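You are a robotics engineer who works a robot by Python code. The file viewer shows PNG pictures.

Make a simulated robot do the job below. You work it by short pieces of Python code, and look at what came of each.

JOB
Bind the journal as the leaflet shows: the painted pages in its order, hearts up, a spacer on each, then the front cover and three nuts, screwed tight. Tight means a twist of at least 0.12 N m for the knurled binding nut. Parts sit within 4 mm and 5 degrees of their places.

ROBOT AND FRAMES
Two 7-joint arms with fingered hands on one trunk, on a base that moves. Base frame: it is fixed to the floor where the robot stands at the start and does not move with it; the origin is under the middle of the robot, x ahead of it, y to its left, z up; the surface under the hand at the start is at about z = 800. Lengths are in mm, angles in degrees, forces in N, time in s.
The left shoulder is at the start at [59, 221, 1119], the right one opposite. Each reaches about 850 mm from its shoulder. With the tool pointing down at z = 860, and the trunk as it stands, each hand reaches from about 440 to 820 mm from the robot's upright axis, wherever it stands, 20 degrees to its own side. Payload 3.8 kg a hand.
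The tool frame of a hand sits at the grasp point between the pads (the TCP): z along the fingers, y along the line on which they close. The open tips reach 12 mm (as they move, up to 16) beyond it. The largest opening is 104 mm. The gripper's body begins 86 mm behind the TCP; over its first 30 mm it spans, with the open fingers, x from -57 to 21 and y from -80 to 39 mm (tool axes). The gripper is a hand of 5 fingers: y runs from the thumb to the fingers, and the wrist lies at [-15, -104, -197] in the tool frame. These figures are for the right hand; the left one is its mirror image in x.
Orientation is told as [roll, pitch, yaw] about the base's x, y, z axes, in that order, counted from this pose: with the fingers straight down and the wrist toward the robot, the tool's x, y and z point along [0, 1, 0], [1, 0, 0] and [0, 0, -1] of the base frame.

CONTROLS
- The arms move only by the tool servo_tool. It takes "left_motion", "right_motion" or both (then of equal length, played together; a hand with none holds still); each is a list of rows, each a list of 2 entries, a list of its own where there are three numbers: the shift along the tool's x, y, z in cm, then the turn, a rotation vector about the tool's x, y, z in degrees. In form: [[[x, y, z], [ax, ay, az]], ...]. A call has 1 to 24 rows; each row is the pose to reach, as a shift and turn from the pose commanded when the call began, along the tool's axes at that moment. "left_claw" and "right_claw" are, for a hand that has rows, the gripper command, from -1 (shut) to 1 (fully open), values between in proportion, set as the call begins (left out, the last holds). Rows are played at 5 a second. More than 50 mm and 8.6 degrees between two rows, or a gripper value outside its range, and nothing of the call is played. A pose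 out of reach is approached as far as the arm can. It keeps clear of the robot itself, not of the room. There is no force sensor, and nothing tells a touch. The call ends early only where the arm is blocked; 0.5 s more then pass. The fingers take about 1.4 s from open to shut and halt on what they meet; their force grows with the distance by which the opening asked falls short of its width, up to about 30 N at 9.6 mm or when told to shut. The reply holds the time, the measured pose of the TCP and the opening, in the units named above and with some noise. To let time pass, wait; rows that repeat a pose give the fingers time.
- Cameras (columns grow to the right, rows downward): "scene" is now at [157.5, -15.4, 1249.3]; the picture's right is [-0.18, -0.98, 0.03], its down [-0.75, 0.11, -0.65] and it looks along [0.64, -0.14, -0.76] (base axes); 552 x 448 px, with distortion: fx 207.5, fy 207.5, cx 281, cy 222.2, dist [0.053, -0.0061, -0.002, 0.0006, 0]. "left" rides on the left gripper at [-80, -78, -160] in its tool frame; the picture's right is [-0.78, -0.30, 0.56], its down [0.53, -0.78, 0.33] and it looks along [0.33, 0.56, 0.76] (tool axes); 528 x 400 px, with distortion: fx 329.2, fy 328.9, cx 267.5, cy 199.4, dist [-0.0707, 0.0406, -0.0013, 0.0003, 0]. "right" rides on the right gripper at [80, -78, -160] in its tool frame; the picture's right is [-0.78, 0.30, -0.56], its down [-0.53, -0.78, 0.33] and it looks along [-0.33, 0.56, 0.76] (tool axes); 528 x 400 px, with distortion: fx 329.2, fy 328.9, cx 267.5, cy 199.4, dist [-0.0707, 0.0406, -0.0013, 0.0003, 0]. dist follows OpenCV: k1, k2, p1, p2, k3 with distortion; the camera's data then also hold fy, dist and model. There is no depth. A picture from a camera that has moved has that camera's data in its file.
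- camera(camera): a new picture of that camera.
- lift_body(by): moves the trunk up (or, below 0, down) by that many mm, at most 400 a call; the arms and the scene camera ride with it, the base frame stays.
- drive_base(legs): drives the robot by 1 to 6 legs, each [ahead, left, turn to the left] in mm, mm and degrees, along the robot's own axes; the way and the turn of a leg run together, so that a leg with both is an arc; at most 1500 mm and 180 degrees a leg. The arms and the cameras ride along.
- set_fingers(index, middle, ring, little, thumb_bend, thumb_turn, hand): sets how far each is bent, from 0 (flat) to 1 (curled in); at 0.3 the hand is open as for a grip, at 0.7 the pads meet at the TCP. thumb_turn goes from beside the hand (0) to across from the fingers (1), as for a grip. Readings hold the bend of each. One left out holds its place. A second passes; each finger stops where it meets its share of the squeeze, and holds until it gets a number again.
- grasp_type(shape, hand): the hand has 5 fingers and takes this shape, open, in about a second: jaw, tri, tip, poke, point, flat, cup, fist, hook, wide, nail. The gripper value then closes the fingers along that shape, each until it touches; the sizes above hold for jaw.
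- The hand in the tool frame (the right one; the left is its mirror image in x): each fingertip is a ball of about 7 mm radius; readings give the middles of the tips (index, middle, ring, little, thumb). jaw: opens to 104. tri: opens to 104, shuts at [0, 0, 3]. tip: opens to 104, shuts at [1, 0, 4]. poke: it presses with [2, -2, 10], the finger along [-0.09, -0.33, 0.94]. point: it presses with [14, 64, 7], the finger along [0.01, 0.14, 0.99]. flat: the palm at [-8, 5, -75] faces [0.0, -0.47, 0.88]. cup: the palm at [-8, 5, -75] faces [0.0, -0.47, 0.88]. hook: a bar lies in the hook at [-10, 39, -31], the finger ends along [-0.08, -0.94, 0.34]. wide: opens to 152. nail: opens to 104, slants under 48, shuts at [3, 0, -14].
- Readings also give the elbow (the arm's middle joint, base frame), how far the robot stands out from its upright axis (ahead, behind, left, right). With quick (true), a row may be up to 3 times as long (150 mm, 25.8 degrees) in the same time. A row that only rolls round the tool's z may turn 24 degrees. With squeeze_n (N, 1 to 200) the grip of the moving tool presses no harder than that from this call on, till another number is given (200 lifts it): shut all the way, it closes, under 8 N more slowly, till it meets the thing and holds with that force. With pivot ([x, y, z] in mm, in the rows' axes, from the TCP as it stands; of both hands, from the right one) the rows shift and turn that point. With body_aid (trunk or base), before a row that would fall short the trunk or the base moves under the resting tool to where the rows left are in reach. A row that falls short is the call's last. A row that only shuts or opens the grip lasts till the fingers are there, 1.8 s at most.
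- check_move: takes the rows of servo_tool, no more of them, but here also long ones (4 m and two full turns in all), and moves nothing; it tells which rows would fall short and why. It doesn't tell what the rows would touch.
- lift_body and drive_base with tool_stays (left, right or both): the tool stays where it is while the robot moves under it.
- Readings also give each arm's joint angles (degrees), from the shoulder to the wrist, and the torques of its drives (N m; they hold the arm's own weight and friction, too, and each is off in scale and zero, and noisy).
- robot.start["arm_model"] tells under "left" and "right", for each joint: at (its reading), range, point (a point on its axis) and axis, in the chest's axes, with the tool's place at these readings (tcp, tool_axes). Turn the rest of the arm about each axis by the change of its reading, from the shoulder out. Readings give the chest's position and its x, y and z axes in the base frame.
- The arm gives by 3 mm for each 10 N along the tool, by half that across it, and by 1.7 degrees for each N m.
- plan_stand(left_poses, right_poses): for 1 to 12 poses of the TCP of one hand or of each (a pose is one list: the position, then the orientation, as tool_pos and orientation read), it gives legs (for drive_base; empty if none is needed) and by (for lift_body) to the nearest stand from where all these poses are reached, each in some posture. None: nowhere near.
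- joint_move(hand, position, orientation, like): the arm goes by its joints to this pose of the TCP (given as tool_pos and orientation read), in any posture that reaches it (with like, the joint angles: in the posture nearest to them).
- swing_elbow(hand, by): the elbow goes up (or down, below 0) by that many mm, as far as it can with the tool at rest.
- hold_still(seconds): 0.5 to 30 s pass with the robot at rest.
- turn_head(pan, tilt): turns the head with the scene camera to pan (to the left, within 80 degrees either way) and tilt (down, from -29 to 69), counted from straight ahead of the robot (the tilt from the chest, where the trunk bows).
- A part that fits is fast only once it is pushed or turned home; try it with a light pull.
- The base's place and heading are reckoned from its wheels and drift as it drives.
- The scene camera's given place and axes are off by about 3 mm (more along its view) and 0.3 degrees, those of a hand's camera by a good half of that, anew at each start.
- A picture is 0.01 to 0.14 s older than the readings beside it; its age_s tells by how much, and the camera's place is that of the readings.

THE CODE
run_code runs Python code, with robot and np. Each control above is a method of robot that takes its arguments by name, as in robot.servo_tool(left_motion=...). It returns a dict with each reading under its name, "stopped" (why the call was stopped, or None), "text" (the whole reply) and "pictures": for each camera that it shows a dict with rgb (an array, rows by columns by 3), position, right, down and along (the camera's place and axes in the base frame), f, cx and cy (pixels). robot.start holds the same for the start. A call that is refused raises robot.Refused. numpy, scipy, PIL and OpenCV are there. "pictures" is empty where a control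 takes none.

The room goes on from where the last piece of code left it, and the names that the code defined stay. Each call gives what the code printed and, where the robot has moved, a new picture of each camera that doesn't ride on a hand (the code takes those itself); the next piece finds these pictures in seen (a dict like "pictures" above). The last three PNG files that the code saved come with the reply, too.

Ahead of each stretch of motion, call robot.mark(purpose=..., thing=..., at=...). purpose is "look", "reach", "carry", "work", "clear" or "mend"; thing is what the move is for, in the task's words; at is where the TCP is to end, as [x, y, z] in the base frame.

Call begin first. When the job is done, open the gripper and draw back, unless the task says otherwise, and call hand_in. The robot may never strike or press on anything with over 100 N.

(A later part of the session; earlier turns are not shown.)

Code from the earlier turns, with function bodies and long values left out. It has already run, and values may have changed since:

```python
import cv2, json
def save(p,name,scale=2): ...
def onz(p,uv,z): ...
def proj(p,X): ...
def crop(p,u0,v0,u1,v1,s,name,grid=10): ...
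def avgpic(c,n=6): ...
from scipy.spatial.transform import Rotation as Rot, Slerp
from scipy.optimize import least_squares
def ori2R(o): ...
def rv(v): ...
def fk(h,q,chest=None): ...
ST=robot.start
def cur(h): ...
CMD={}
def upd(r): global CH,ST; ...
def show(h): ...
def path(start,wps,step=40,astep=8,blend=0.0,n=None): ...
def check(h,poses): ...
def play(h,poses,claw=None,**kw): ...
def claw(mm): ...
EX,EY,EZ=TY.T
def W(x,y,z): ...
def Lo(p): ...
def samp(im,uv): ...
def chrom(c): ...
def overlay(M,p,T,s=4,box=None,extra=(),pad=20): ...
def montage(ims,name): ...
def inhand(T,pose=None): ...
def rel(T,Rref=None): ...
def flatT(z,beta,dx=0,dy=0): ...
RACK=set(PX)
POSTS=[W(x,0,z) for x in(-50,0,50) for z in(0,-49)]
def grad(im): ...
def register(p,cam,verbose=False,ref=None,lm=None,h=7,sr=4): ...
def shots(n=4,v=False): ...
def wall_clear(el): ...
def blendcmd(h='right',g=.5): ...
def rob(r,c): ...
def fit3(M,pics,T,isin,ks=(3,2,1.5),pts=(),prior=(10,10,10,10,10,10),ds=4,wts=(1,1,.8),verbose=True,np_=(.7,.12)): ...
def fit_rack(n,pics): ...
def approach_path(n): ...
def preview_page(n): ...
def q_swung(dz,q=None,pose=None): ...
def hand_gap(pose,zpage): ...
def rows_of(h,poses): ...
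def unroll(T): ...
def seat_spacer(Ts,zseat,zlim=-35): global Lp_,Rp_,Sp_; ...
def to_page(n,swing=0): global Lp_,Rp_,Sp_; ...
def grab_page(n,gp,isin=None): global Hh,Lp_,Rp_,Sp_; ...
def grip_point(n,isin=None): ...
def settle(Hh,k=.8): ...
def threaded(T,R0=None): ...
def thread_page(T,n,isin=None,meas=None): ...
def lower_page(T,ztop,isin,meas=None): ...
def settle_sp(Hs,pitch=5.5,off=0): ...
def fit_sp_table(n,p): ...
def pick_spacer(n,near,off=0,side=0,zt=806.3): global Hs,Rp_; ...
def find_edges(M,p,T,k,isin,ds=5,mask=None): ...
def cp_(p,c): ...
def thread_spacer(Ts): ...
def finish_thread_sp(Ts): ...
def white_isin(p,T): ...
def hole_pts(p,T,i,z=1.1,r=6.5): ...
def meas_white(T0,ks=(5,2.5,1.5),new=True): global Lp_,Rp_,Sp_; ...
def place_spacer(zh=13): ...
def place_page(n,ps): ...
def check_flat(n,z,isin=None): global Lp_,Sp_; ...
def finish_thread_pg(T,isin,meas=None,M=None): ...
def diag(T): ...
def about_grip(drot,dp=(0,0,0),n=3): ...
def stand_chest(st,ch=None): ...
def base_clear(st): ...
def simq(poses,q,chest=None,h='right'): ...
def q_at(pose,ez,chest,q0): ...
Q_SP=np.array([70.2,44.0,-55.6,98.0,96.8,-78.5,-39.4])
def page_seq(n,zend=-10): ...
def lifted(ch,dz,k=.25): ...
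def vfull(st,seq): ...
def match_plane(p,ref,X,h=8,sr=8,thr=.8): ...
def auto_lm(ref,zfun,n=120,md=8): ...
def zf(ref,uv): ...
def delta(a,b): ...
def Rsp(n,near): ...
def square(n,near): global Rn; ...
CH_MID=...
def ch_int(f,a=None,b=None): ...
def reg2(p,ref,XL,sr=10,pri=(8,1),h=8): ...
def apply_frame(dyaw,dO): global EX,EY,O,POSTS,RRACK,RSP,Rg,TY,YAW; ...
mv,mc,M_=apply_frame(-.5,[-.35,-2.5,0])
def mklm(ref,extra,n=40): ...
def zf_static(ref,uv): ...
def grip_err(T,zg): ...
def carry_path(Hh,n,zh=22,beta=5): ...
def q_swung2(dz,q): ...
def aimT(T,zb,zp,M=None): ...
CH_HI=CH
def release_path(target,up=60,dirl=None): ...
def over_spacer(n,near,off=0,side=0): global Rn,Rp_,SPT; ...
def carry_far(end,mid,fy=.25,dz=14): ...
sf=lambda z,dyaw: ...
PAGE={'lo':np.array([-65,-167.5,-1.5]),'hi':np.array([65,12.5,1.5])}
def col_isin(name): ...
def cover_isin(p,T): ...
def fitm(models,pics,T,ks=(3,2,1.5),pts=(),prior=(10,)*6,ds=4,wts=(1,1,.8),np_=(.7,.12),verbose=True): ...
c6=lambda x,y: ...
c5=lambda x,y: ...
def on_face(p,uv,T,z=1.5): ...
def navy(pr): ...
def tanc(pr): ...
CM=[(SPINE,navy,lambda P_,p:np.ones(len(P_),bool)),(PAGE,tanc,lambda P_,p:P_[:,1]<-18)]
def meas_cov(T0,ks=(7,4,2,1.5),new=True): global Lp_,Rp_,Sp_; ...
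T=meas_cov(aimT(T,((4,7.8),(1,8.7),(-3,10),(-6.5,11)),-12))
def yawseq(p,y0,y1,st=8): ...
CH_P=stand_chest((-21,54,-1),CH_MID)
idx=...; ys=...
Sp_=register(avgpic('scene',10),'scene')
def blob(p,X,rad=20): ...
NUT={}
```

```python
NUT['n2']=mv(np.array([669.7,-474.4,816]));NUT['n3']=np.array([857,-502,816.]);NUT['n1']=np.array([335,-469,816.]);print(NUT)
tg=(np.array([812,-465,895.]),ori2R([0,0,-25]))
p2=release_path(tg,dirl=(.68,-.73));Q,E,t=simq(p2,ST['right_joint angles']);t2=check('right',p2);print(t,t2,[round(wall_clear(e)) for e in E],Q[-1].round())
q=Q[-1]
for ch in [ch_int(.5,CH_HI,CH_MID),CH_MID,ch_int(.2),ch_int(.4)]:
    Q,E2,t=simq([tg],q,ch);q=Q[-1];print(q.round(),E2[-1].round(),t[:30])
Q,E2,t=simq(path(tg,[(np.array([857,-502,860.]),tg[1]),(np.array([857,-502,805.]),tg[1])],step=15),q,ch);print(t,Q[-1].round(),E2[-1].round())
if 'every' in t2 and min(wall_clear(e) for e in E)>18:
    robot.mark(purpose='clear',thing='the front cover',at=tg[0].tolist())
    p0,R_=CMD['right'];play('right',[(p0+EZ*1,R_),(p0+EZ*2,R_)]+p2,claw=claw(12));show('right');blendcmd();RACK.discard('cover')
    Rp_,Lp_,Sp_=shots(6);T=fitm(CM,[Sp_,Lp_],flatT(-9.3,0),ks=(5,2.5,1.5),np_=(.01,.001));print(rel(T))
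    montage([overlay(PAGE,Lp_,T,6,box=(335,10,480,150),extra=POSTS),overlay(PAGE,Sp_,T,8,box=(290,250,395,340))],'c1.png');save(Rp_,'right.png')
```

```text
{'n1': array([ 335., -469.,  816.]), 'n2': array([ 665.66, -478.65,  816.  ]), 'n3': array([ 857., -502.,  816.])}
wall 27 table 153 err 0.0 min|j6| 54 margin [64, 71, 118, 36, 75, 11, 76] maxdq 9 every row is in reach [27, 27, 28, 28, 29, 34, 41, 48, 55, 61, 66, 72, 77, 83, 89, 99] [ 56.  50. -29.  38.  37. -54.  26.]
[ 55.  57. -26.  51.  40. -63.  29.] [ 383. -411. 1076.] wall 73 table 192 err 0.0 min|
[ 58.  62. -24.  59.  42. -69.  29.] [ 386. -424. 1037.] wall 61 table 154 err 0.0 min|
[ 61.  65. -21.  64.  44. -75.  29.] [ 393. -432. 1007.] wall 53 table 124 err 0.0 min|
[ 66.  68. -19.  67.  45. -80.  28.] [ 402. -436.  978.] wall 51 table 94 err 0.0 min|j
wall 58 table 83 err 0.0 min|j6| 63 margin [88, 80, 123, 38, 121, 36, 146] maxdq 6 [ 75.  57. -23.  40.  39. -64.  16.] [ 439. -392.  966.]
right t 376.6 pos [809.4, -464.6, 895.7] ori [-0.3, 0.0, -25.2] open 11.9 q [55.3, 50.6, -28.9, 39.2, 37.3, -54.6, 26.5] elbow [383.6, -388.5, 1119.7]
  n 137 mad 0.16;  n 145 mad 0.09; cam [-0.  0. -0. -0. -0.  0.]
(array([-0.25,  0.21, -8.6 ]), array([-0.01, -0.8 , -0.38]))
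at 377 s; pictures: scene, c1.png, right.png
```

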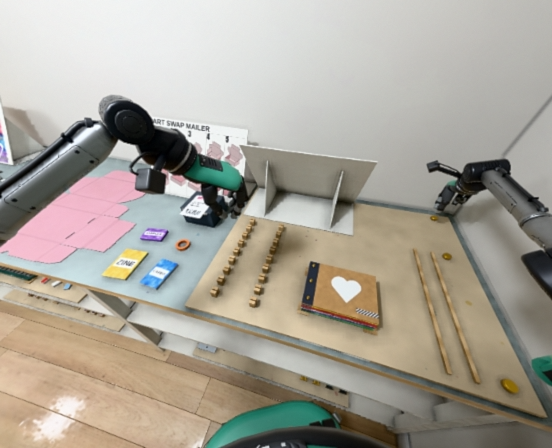

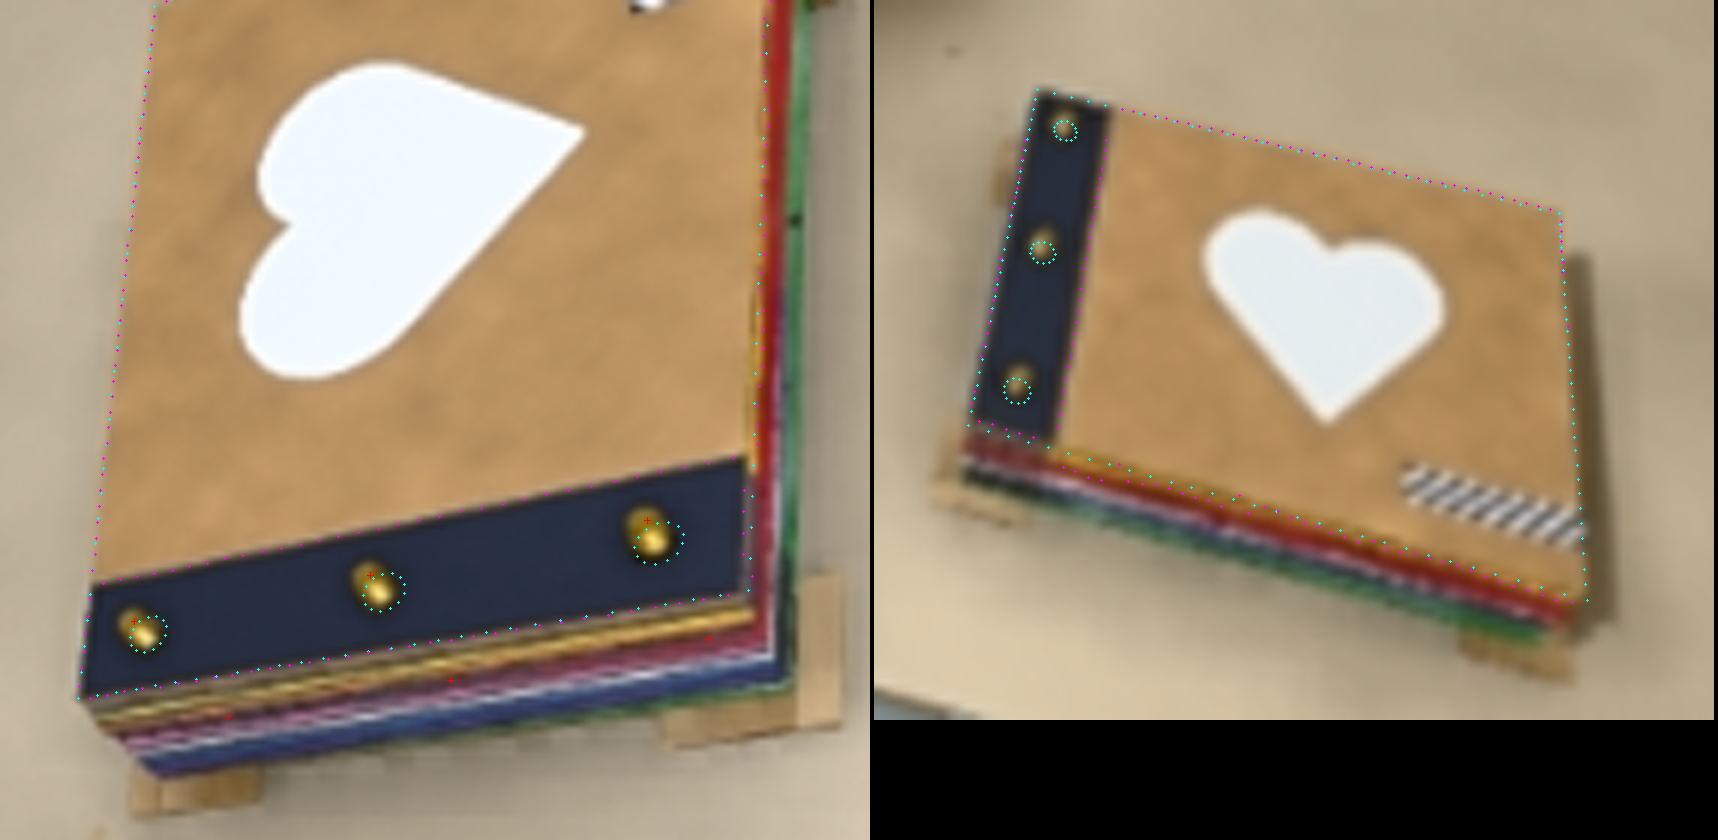

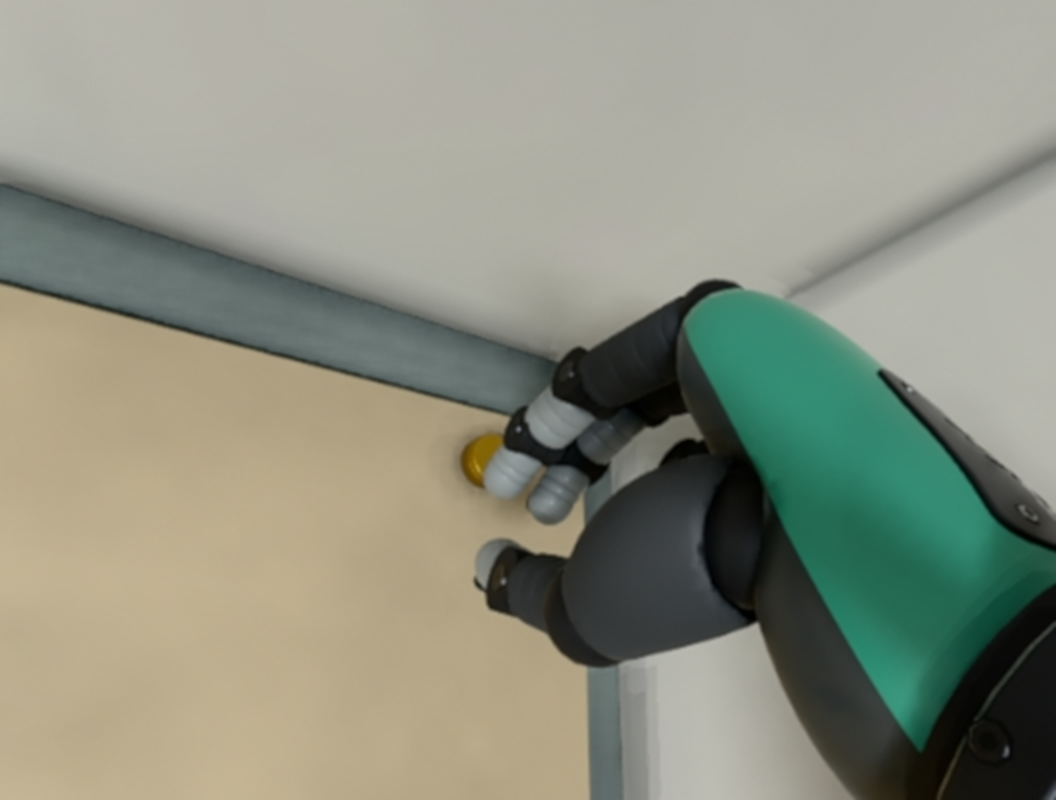

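```python
print('right edge',onz(Rp_,(310,335),800),onz(Rp_,(311,398),800),'far edge',onz(Rp_,(275,179),800),onz(Rp_,(100,117),800))
robot.mark(purpose='reach',thing='a nut',at=[857,-502,808])
upd(robot.grasp_type(shape='nail',hand='right'))
RN1=cp_(avgpic('right',4),'right')
r=upd(robot.lift_body(by=-145,tool_stays='both'));blendcmd();show('right');print(ST['chest position'],ST['left_tool_pos'],ST['trunk travel left (down, up)'])
RN2=cp_(avgpic('right',6),'right');crop(RN2,205,195,285,265,12,'c1.png');save(RN2,'right.png')
```

```text
right edge [ 764.19 -579.58  800.  ] [ 711.49 -573.65  800.  ] far edge [ 921.51 -552.19  800.  ] [ 941.12 -378.5   800.  ]
right t 380.4 pos [810.4, -465.6, 896.1] ori [0.2, 0.2, -25.2] open 97.1 q [62.4, 66.2, -20.7, 65.4, 44.1, -76.6, 29.0] elbow [392.2, -433.1, 999.7]
[82.7, -32.7, 1072.1] [472.7, 147.1, 1061.7] [-149.0, 307.0]
at 381 s; pictures: scene, c1.png, right.png
```

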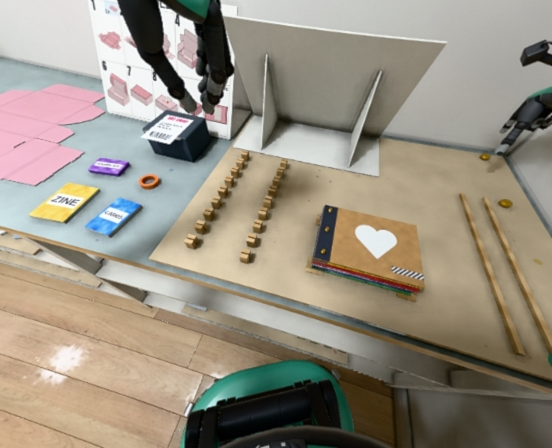

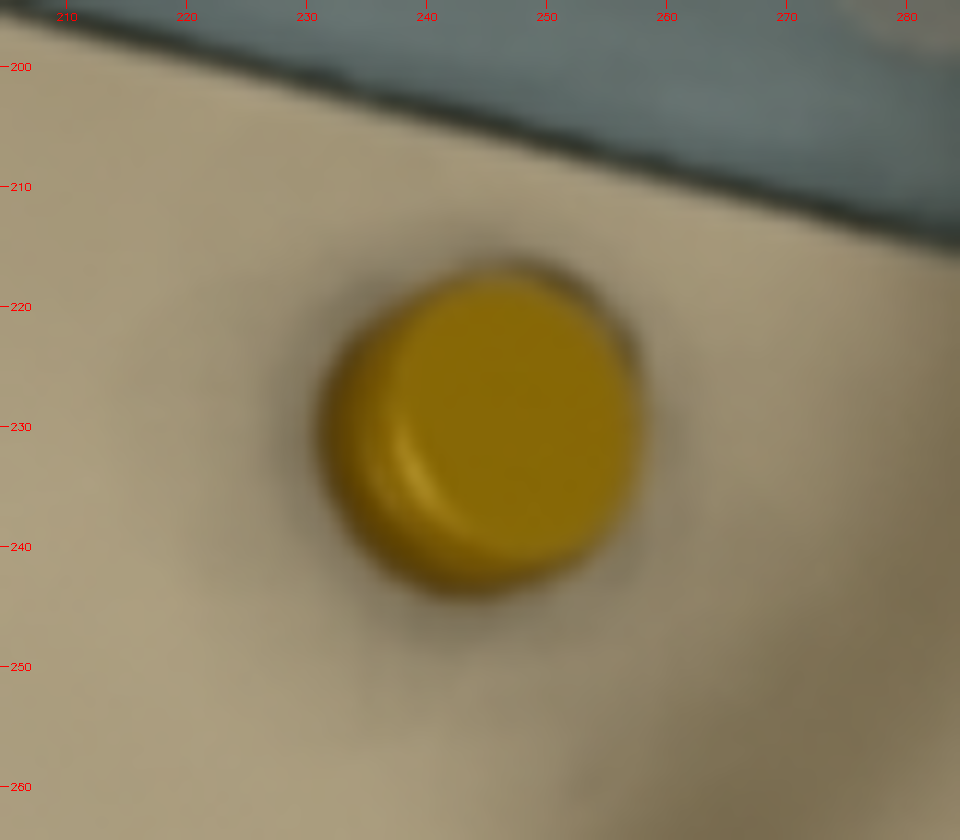

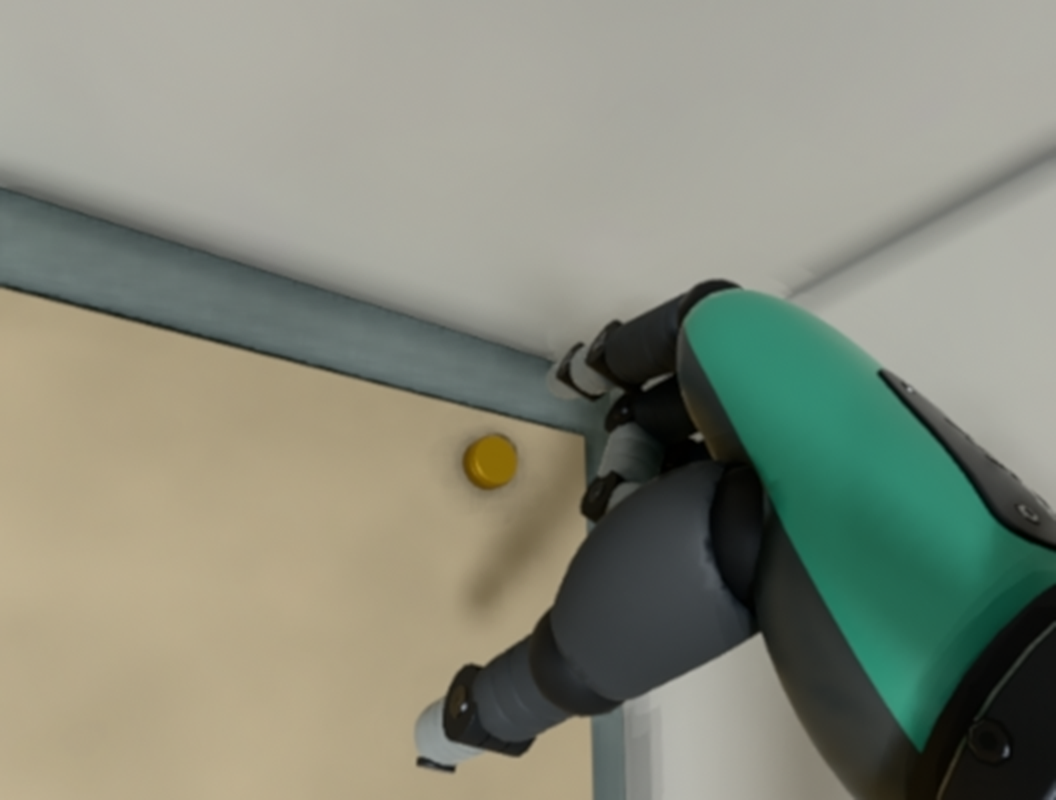

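```python
from scipy.spatial import ConvexHull
def nut_outline(p,c,R,H,ch=1.2,Rm=None):
    th=np.linspace(0,2*np.pi,49)[:-1];Rm=np.eye(3) if Rm is None else Rm
    P_=np.concatenate([np.c_[r*np.cos(th),r*np.sin(th),th*0+z] for r,z in((R,0),(R,H-ch),(R-ch,H))])
    u=proj(p,np.array(c)+P_@Rm.T);h=ConvexHull(u);return u[h.vertices],P_[h.vertices]
def brass(pr):
    c=chrom(pr);return (c[:,0]-c[:,2]>.27)&(c[:,1]>c[:,0]*.6)
def nut_edges(p,c,R,H,k,Rm=None,isin=None):
    isin=isin or brass;u,P_=nut_outline(p,c,R,H,Rm=Rm);t=np.roll(u,-1,0)-np.roll(u,1,0);n=np.c_[t[:,1],-t[:,0]];n/=np.linalg.norm(n,axis=1,keepdims=True);n*=np.sign(((u-u.mean(0))*n).sum(1))[:,None]
    im=p['rgb'].astype(float);s=np.arange(-k-3,k+3.01,.25);res=[]
    for i in range(len(u)):
        pr=samp(im,u[i]+s[:,None]*n[i]);ins=isin(pr);g=np.linalg.norm(np.gradient(pr,axis=0),axis=1)*4;best=None
        for j in range(10,len(s)-10):
            if g[j]>=g[j-1] and g[j]>g[j+1] and g[j]>5 and ins[j-8] and not ins[j+8]:
                sc=g[j]/(1+(s[j]/k)**2)
                if best is None or sc>best[0]: best=(sc,j)
        if best:
            j=best[1];w=np.maximum(g[j-6:j+7]-.5*g[j],0);res.append((P_[i],u[i]+(w*s[j-6:j+7]).sum()/w.sum()*n[i],n[i]))
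    return [np.array(a) for a in zip(*res)] if res else None
def nut_fit(pics,c,R=12,H=9,prior=(20,20,.05,3,3,.01,.01),ks=(6,3,2),Rm=None,wts=None,sel=None):
    x=np.zeros(7);c=np.array(c,float);Rm0=np.eye(3) if Rm is None else Rm;wts=wts or [1]*len(pics)
    for k in ks:
        Rx=rv([x[5],x[6],0])@Rm0;E=[nut_edges(p,c+x[:3],R+x[3],H+x[4],k,Rx) for p in pics];R1,H1=R+x[3],H+x[4]
        def f(y):
            r=[];Ry=rv([y[5],y[6],0])@Rm0
            for p,e,w in zip(pics,E,wts):
                if e is None: continue
                P_=e[0]*[(R+y[3])/R1,(R+y[3])/R1,(H+y[4])/H1];r.append(w*rob(((proj(p,c+y[:3]+P_@Ry.T).reshape(-1,2)-e[1])*e[2]).sum(1),max(.45,k*.25))/.5)
            return np.concatenate(r+[y/np.array(prior)])
        s=least_squares(f,x);x=s.x
    for p,e in zip(pics,E): p['_n']=e
    print('nut n',[0 if e is None else len(e[0]) for e in E],'res',np.median(np.abs(s.fun[:-7])).round(2)*.5,'R,H',(R+x[3]).round(2),(H+x[4]).round(2),'tilt',x[5:].round(1))
    return c+x[:3],R+x[3],H+x[4],rv([x[5],x[6],0])@Rm0
def nut_show(p,c,R,H,Rm=None,s=8,half=35,extra=()):
    Rm=np.eye(3) if Rm is None else Rm
    u0,v0=(proj(p,np.array(c)+EZ*H/2)-half).astype(int);u0=max(u0,0);v0=max(v0,0);im=np.ascontiguousarray(cv2.resize(p['rgb'][v0:v0+2*half,u0:u0+2*half],None,fx=s,fy=s,interpolation=cv2.INTER_CUBIC))
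    q=lambda uv:(int(round((uv[0]-u0+.5)*s)),int(round((uv[1]-v0+.5)*s)));th=np.linspace(0,2*np.pi,37)[:-1]
    for uv in nut_outline(p,c,R,H,Rm=Rm)[0]: cv2.circle(im,q(uv),1,(0,255,255),-1)
    for uv in proj(p,np.array(c)+np.c_[(R-1.2)*np.cos(th),(R-1.2)*np.sin(th),th*0+H]@Rm.T): cv2.circle(im,q(uv),1,(0,0,255),-1)
    if p.get('_n') is not None:
        for uv in p['_n'][1]: cv2.circle(im,q(uv),1,(255,0,255),-1)
    for P_ in extra: cv2.drawMarker(im,q(proj(p,P_)),(255,0,0),cv2.MARKER_CROSS,7,1)
    return im
c0=onz(RN2,(245,230),816);c0[2]=811.6
cN,RN,HN,_=nut_fit([RN2],c0);print(cN)
montage([nut_show(RN2,cN,RN,HN,s=12,half=28)],'c1.png')
e1,e2=onz(RN2,(210,197.3),811.6),onz(RN2,(280,214.3),811.6);d=(e2-e1)/np.linalg.norm(e2-e1);print(e1,e2,'dist to far mat edge',np.cross(d,cN-e1)[2],'corner',onz(RN2,(292,217.5),811.6))
```

```text
nut n [50] res 0.19 R,H 11.16 12.65 tilt [-0.  0.]
[ 853.59 -501.84  811.6 ]
[ 881.5  -471.25  811.6 ] [ 876.04 -545.41  811.6 ] dist to far mat edge -25.58887187918119 corner [ 874.64 -560.11  811.6 ]
at 381 s; pictures: c1.png
```

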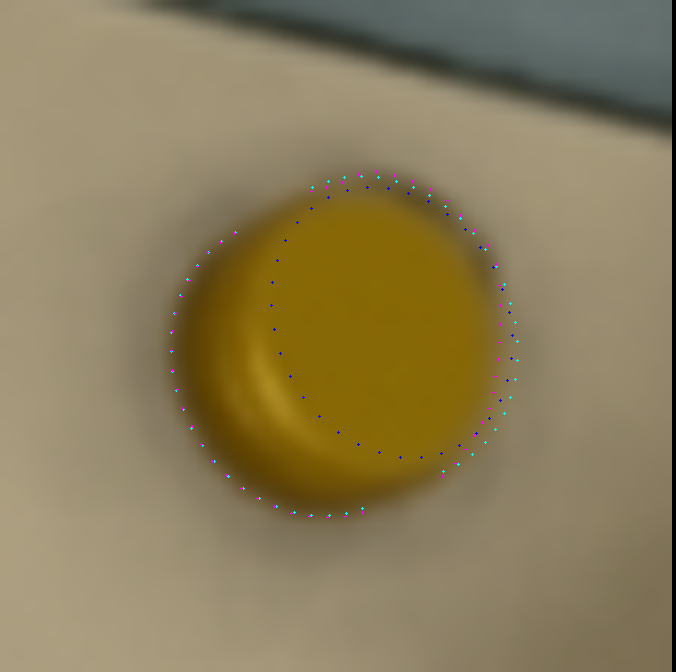

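```python
YN=-15;Rn=ori2R([0,0,YN]);pg=cN-Rn@np.array([0,1,0])
ps=path(CMD['right'],[(np.r_[pg[:2]-[8,-6],862],Rn),(np.r_[pg[:2],840],Rn)],step=13,astep=4,blend=.8)
test=ps+[(np.r_[pg[:2],z],Rn) for z in (830,821)];Q,E,t=simq(test,ST['right_joint angles']);t2=check('right',test);print(len(ps),t,Q[-1].round(),t2)
if 'every' in t2:
    upd(robot.grasp_type(shape='tri',hand='right'))
    play('right',ps,claw=claw(38),squeeze_n=200);show('right');print(ST['right_fingertips'])
    RN3=cp_(avgpic('right',6),'right');save(RN3,'right.png')
    c3,R3_,H3,_=nut_fit([RN3],cN,11,10.5);print(c3);montage([nut_show(RN3,c3,R3_,H3,s=10,half=40)],'c1.png')
```

```text
7 wall 58 table 114 err 0.0 min|j6| 59 margin [92, 77, 123, 29, 119, 41, 148] maxdq 5 [ 76.  54. -24.  31.  45. -59.  -0.] every row is in reach
right t 386.3 pos [852.3, -501.3, 837.7] ori [-0.1, 0.0, -14.9] open 36.2 q [76.1, 55.5, -23.0, 34.6, 44.4, -61.9, 1.3] elbow [436.0, -388.7, 1003.8]
[[9.2, 24.5, 3.9], [-9.2, 25.1, 3.9], [-24.8, -7.0, -55.2], [-37.4, -7.8, -61.4], [0.1, -26.3, 3.3]]
nut n [42] res 0.165 R,H 11.15 13.16 tilt [-0.  0.]
[ 853.87 -499.87  811.6 ]
at 386 s; pictures: scene, right.png, c1.png
```

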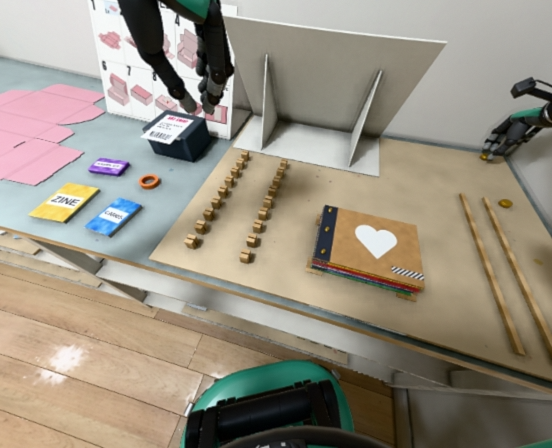

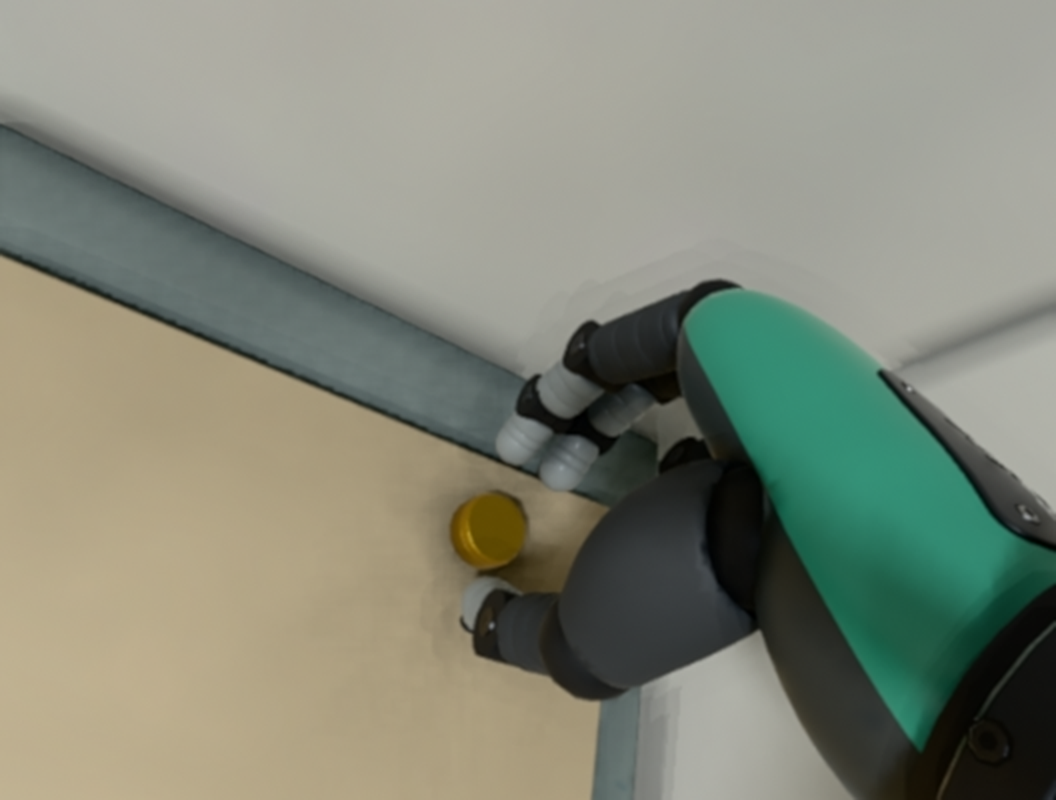

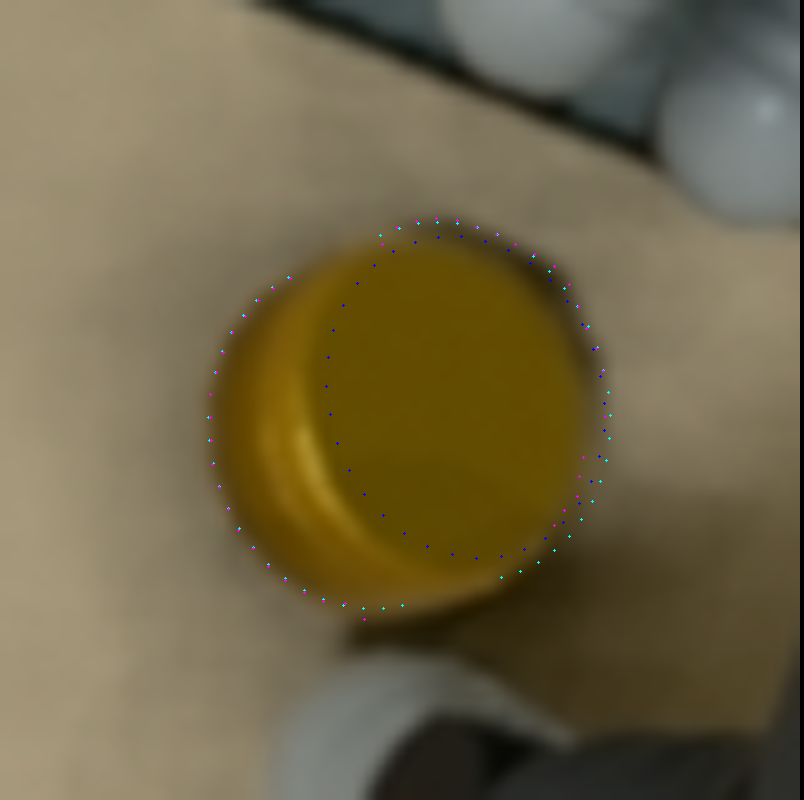

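```python
def nut_edges(p,c,R,H,k,Rm=None,isin=None):
    u,P_=nut_outline(p,c,R,H,Rm=Rm);t=np.roll(u,-1,0)-np.roll(u,1,0);n=np.c_[t[:,1],-t[:,0]];n/=np.linalg.norm(n,axis=1,keepdims=True);n*=np.sign(((u-u.mean(0))*n).sum(1))[:,None]
    im=p['rgb'].astype(float);s=np.arange(-k-3,k+3.01,.25);res=[];mk=p.get('_mask')
    for i in range(len(u)):
        if mk is not None and mk[int(np.clip(u[i,1],0,mk.shape[0]-1)),int(np.clip(u[i,0],0,mk.shape[1]-1))]: continue
        pr=samp(im,u[i]+s[:,None]*n[i]);d=pr[:,0]-1.8*pr[:,2];sat=(pr[:,0]-pr[:,2])/(pr.sum(1)+12);g=-np.gradient(d)*4;best=None
        for j in range(10,len(s)-10):
            if g[j]>=g[j-1] and g[j]>g[j+1] and g[j]>6 and sat[j-8]>.3 and sat[j+8]<.3:
                sc=g[j]/(1+(s[j]/k)**2)
                if best is None or sc>best[0]: best=(sc,j)
        if best:
            j=best[1];w=np.maximum(g[j-6:j+7]-.5*g[j],0);res.append((P_[i],u[i]+(w*s[j-6:j+7]).sum()/w.sum()*n[i],n[i]))
    return [np.array(a) for a in zip(*res)] if res else None
ims=[]
for p in (RN2,RN3):
    c3,R3_,H3,_=nut_fit([p],cN,11,10.5);print(c3);ims.append(nut_show(p,c3,R3_,H3,s=10,half=30))
montage(ims,'c1.png');print(inhand((c3,np.eye(3)))[0],Lo(CMD['right'][0])-Lo(cur('right')[0]))
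```

```text
nut n [50] res 0.115 R,H 10.72 10.79 tilt [-0. -0.]
[ 853.46 -501.84  811.6 ]
nut n [44] res 0.225 R,H 10.61 13.0 tilt [-0.  0.]
[ 853.77 -499.55  811.6 ]
[ 2.11  0.97 26.1 ] [ 0.35 -0.26  2.3 ]
at 386 s; pictures: c1.png
```

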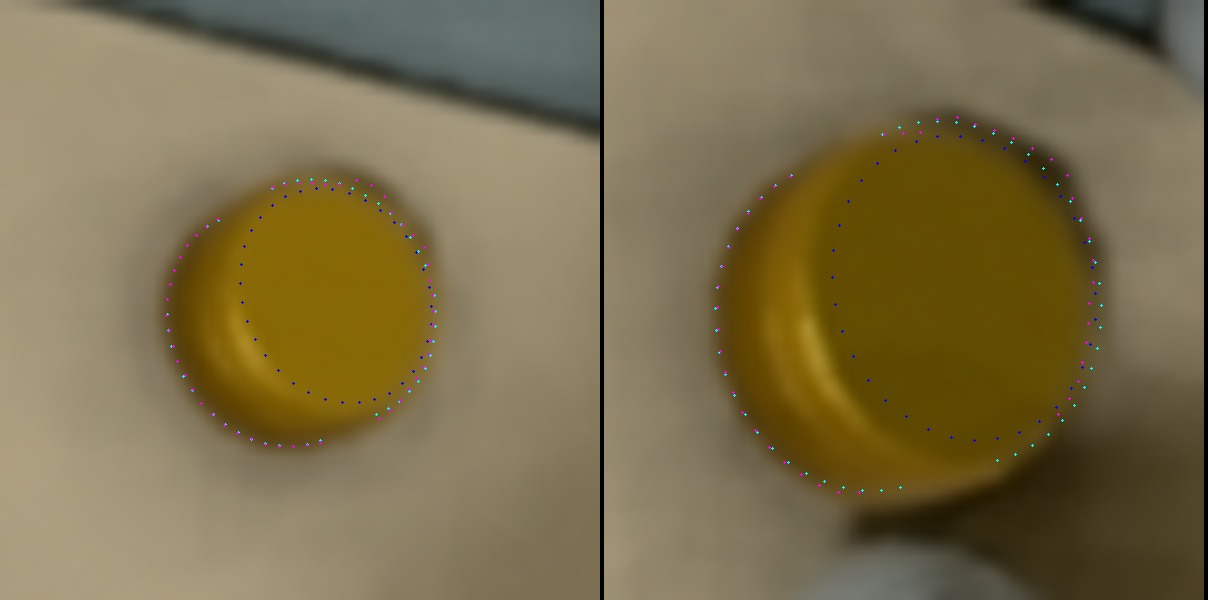

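```python
RNUT,HNUT=11.0,11.5
def pick_nut(c,sq=12,dz=.3):
    global RN4
    h=inhand((c,np.eye(3)))[0];p0,R_=CMD['right'];pg=p0+R_@np.array([h[0]-0,h[1]-.7,h[2]-10.6+dz]);n=max(2,int(np.ceil((h[2]-10.6)/7)))
    play('right',[(np.r_[pg[:2]+(p0[:2]-pg[:2])*max(0,1-(i+1)/max(1,n-1)),p0[2]+(pg[2]-p0[2])*((i+1)/n)**.8],R_) for i in range(n)]);print(cur('right')[0],pg)
    play('right',[(pg,R_)],claw=-1,squeeze_n=sq);print('open',ST['right_opening'],ST['right_fingertips'][:2],ST['right_fingertips'][4],cur('right')[0])
    if ST['right_opening']<12: print('missed');return False
    play('right',[(pg+EZ*k,R_) for k in(8,16,26)]);show('right');blendcmd();print(ST['right_fingertips'])
    RN4=cp_(avgpic('right',4),'right');crop(RN4,215,210,305,300,10,'c2.png');return ST['right_opening']>12
ok=pick_nut(c3);print(ok)
robot.mark(purpose='carry',thing='a nut',at=W(50,0,5).tolist())
```

```text
[ 853.2 -498.   825.4] [ 853.43 -499.61  824.2 ]
open 18.6 [[9.3, 15.0, 4.1], [-9.2, 16.9, 4.2]] [-0.6, -22.1, 4.5] [ 851.2 -496.9  827.1]
right t 389.5 pos [854.3, -498.8, 849.3] ori [-0.2, -0.1, -15.0] open 10.6 q [77.7, 55.3, -23.0, 34.4, 43.4, -63.1, 1.2] elbow [435.8, -388.8, 1006.4]
[[7.6, 6.2, 3.0], [-8.8, 11.9, 4.2], [-25.2, -6.4, -61.6], [-35.1, -6.4, -66.9], [0.4, -11.7, 1.5]]
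False
at 389 s; pictures: scene, c2.png
```

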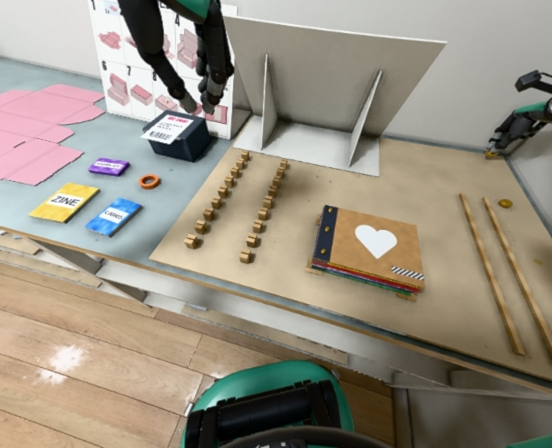

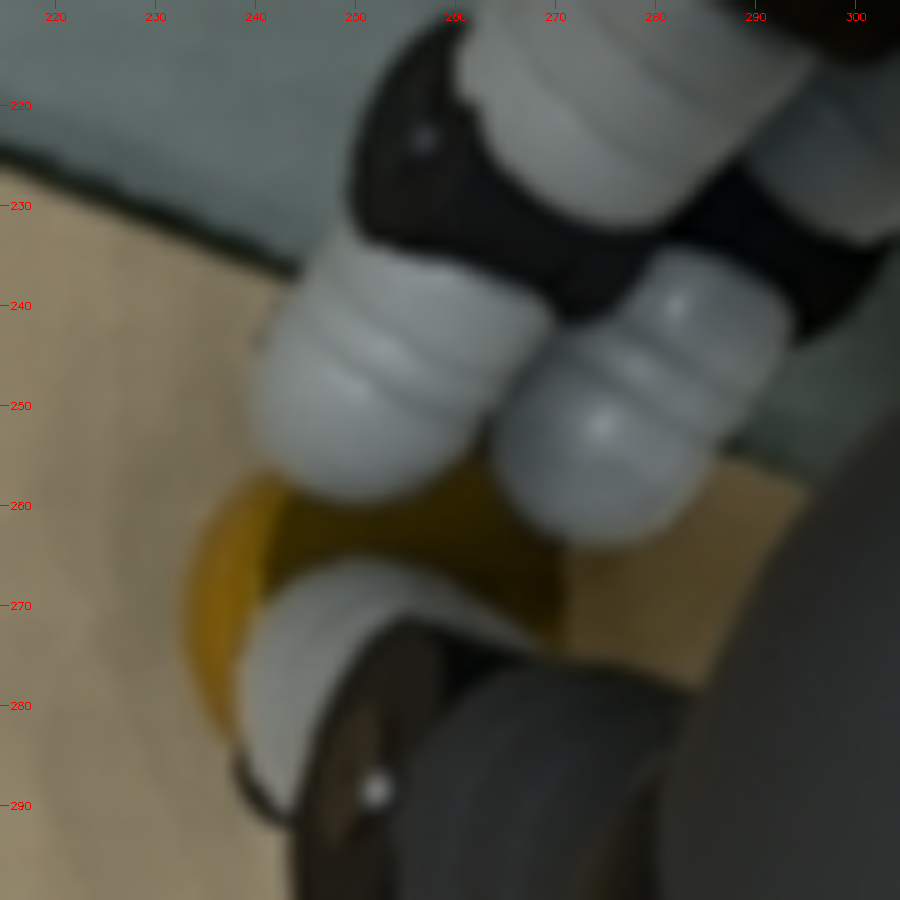

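```python
robot.mark(purpose='mend',thing='a nut',at=np.r_[c3[:2],808].tolist())
upd(robot.grasp_type(shape='nail',hand='right'));show('right')
RN3=cp_(avgpic('right',6),'right');save(RN3,'right.png')
c3,R3_,H3,_=nut_fit([RN3],c3,11,11.5,ks=(10,6,3,2));print(c3);montage([nut_show(RN3,c3,R3_,H3,s=12,half=34)],'c1.png')
```

```text
right t 390.4 pos [854.3, -498.7, 849.2] ori [-0.2, -0.1, -15.0] open 93.6 q [77.7, 55.3, -23.0, 34.4, 43.4, -63.0, 1.2] elbow [435.8, -388.8, 1006.4]
nut n [50] res 0.14 R,H 11.02 9.76 tilt [-0.  0.]
[ 848.9  -502.98  811.6 ]
at 391 s; pictures: scene, right.png, c1.png
```

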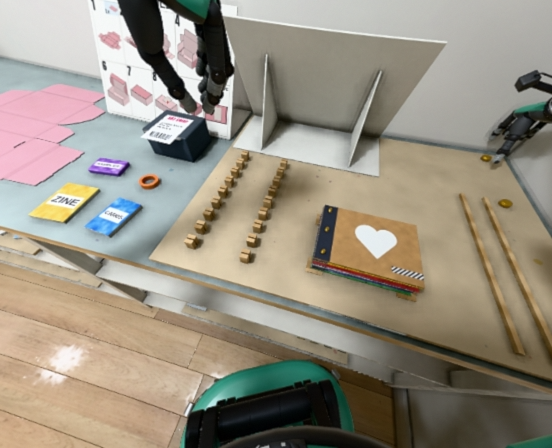

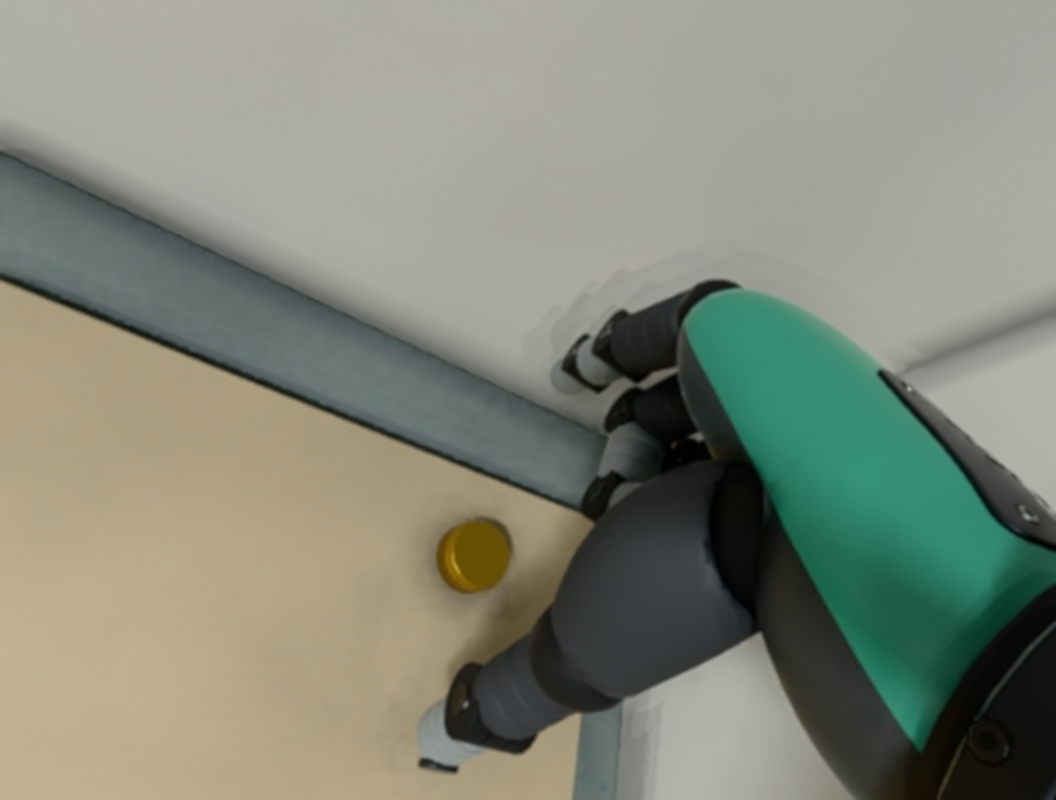

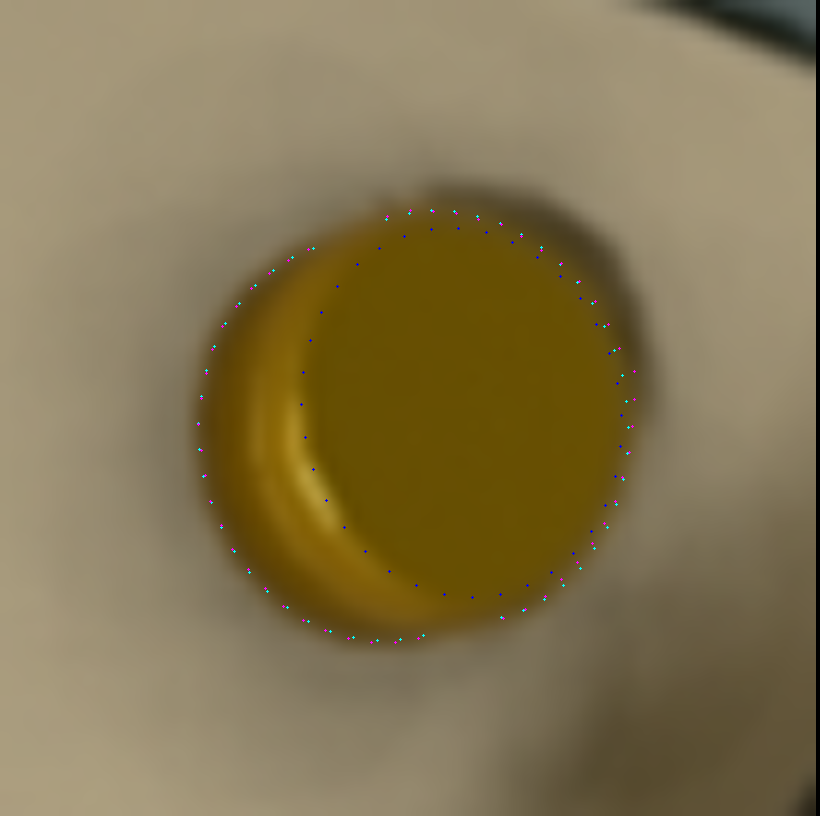

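```python
RNUT,HNUT=11.0,10.0
def nutpos(p,c,ks=(8,4,2)): return nut_fit([p],c,RNUT,HNUT,prior=(20,20,.05,.1,.3,.01,.01),ks=ks)[0]
def over_nut(c,Rn,zs=(838,830,824,820,817)):
    global RN3
    pg=c-Rn@np.array([2,-.5,0]);p0,R0_=CMD['right'];n=len(zs);sl=Slerp([0,1],Rot.from_matrix([R0_,Rn]))
    ps=[(np.r_[pg[:2]+(p0[:2]-pg[:2])*max(0,1-(i+1)/3),z],sl(min(1,(i+1)/3)).as_matrix()) for i,z in enumerate(zs)]
    play('right',ps,claw=claw(33),squeeze_n=200);show('right')
    RN3=cp_(avgpic('right',5),'right');c=nutpos(RN3,c);print('in tool',inhand((c,np.eye(3)))[0],ST['right_fingertips'][0],ST['right_fingertips'][4])
    montage([nut_show(RN3,c,RNUT,HNUT,s=8,half=50)],'c1.png');return c
c3=over_nut(c3,ori2R([0,0,YN]),zs=(845,840,835,829,824,820,817))
```

```text
right t 395.2 pos [850.2, -504.4, 814.7] ori [-0.1, 0.0, -15.0] open 32.4 q [72.7, 55.4, -21.5, 34.3, 45.1, -59.5, 0.9] elbow [427.6, -391.8, 995.7]
nut n [46] res 0.145 R,H 11.05 10.24 tilt [-0. -0.]
in tool [ 2.39 -1.73  3.09] [2.5, 21.2, -13.7] [1.1, -24.3, -15.3]
at 395 s; pictures: scene, c1.png
```

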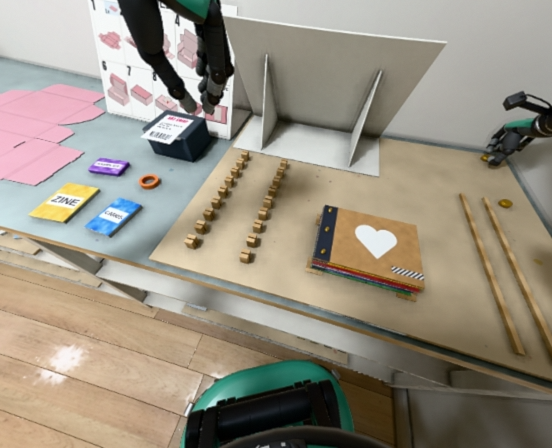

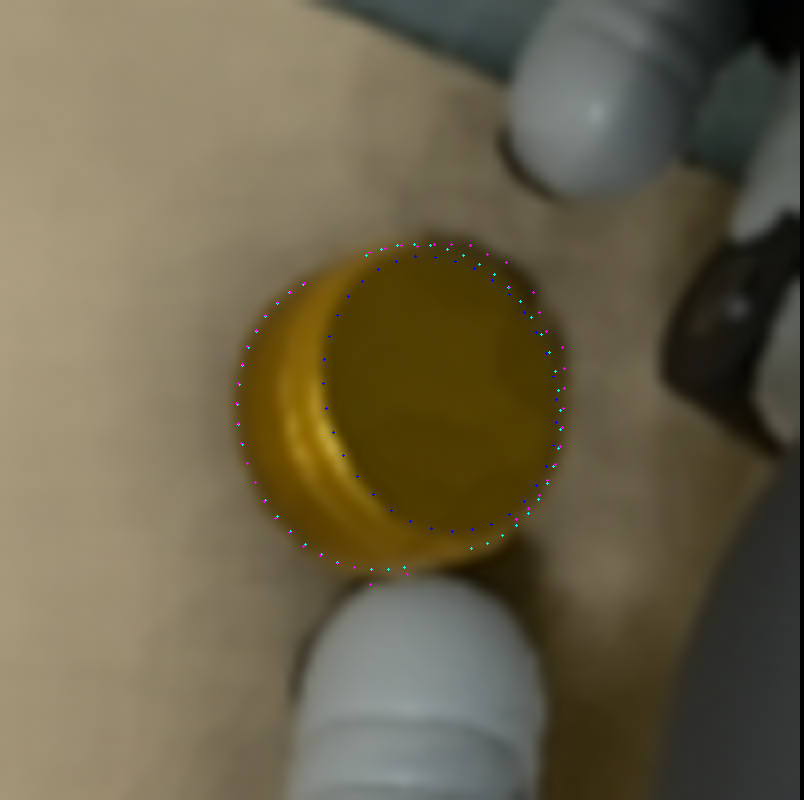

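```python
def pick_nut(c,sq=5,zt=805.5):
    global RN4
    h=inhand((c,np.eye(3)))[0];ft=np.array(ST['right_fingertips']);mid=(ft[0]+ft[4])/2;p0,R_=CMD['right']
    pg=p0+R_@np.array([h[0]-mid[0],h[1]-mid[1],0]);pg[2]=zt+.5*np.clip(p0[2]-cur('right')[0][2],-2,2)
    play('right',[(pg+EZ*4,R_),(pg,R_)]);print(cur('right')[0],pg)
    play('right',[(pg,R_)],claw=-1,squeeze_n=sq);print('open',ST['right_opening'],ST['right_fingertips'][0],ST['right_fingertips'][4],cur('right')[0])
    if ST['right_opening']<12: print('missed');return False
    robot.mark(purpose='carry',thing='a nut',at=W(*POSTXY,3).tolist())
    play('right',[(pg+EZ*k,R_) for k in(8,16,24)]);show('right');blendcmd();print(ST['right_fingertips'][0],ST['right_fingertips'][4])
    RN4=cp_(avgpic('right',4),'right');crop(RN4,225,215,315,315,9,'c2.png');return ST['right_opening']>12
POSTXY=(50,0)
ok=pick_nut(c3);print(ok)
```

```text
[ 848.  -504.4  807.4] [ 848.84 -504.43  806.5 ]
open 20.3 [3.2, 16.4, -14.3] [2.7, -18.7, -15.6] [ 848.4 -504.3  807.2]
right t 398.0 pos [847.8, -505.9, 829.4] ori [-0.1, 0.0, -15.1] open 16.3 q [73.2, 56.2, -21.2, 36.1, 44.7, -61.5, 1.5] elbow [429.3, -393.1, 997.5]
[3.0, 15.1, -12.9] [2.9, -17.3, -15.3]
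True
at 398 s; pictures: scene, c2.png
```

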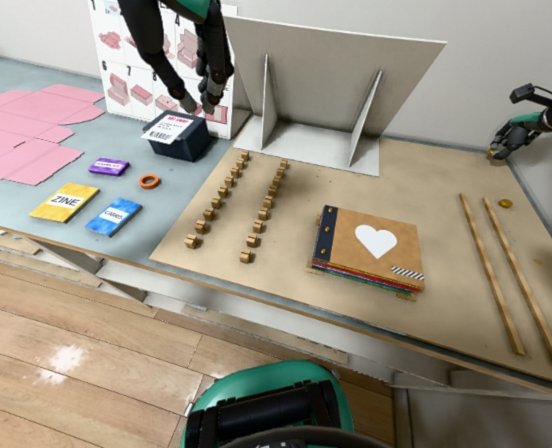

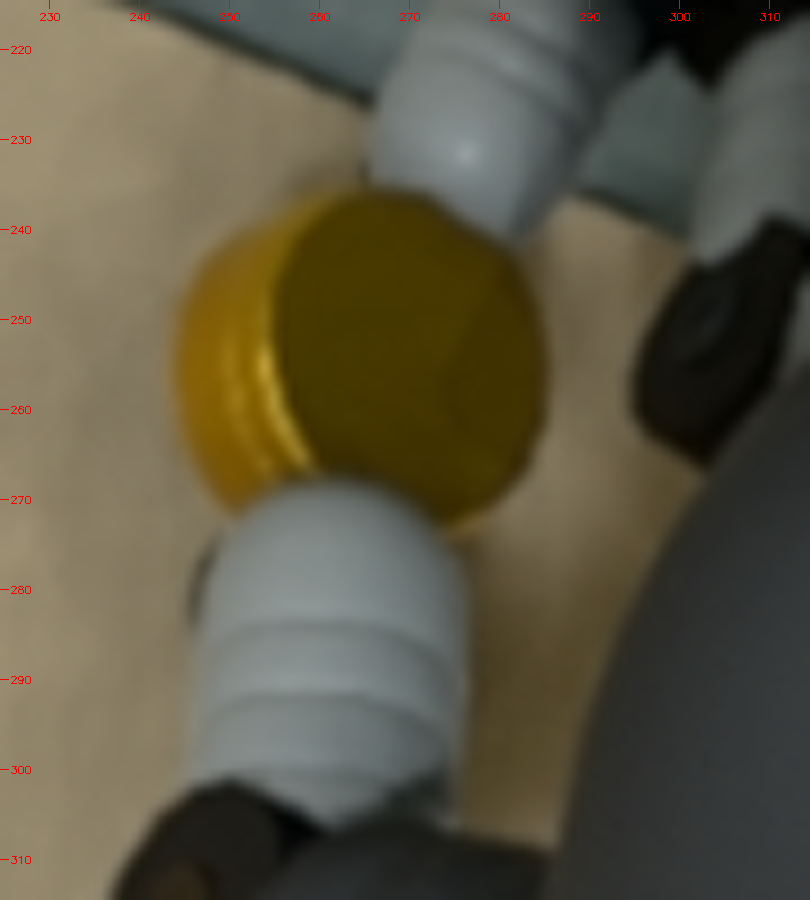

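```python
NMASK=np.zeros((400,528),np.uint8);cv2.circle(NMASK,(262,283),19,1,-1);cv2.circle(NMASK,(278,230),14,1,-1)
def nut_inhand(p,h0=None,show_=True):
    p['_mask']=NMASK;pp,R_=cur('right');h0=np.array([2.9,-1.1,-4.5]) if h0 is None else h0
    Rm=R_@np.diag([1,-1,-1.])
    c,_,_,Rm=nut_fit([p],pp+R_@h0,RNUT,HNUT,prior=(2,2,2,.05,.2,3,3),ks=(6,3,2),Rm=Rm)
    h=R_.T@(c-pp);ax=R_.T@Rm[:,2];print('nut bottom in tool',h,'axis',np.degrees(ax[:2]).round(1))
    if show_: montage([nut_show(p,c,RNUT,HNUT,Rm,s=10,half=40)],'c2.png')
    return h,ax
hN,aN=nut_inhand(RN4)
ps=path(CMD['right'],[(np.array([835,-490,862.]),CMD['right'][1]),(np.array([800,-440,890.]),ori2R([0,0,-8]))],step=25,blend=.8);Q,E,t=simq(ps,ST['right_joint angles']);print(t,E[-1].round());q=Q[-1]
for ch in [CH_MID,CH_HI]:
    Q,E2,t=simq([ps[-1]],q,ch);q=Q[-1];print(q.round(),E2[-1].round(),t[:30])
play('right',ps);r=upd(robot.lift_body(by=147,tool_stays='both'));blendcmd();show('right');print(ST['chest position'],CH_HI[0],ST['left_tool_pos'],ST['trunk travel left (down, up)'])
RN4=cp_(avgpic('right',4),'right');hN,aN=nut_inhand(RN4)
```

```text
nut n [31] res 0.12 R,H 10.99 10.01 tilt [-1.8 -1.8]
nut bottom in tool [ 2.88 -0.19 -3.46] axis [ 1.2 -2.2]
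wall 39 table 108 err 0.0 min|j6| 65 margin [100, 79, 127, 41, 109, 42, 158] maxdq 7 [ 379. -445.  993.]
[ 50.  64. -17.  64.  53. -66.  13.] [ 370. -438. 1030.] wall 46 table 147 err 0.0 min|
[ 48.  53. -23.  47.  49. -53.   7.] [ 368. -405. 1106.] wall 79 table 222 err 0.0 min|
right t 402.3 pos [799.7, -439.5, 890.3] ori [0.3, -0.1, -7.7] open 16.3 q [48.0, 53.6, -24.6, 46.7, 50.2, -52.6, 7.8] elbow [365.4, -407.6, 1105.8]
[36.3, -50.0, 1223.8] [  37.9  -49.9 1224.4] [474.3, 147.5, 1059.5] [-296.0, 160.0]
nut n [31] res 0.12 R,H 10.98 10.01 tilt [-1.8 -1.1]
nut bottom in tool [ 2.72  1.06 -3.65] axis [ 1.7 -1.4]
at 402 s; pictures: scene, c2.png
```

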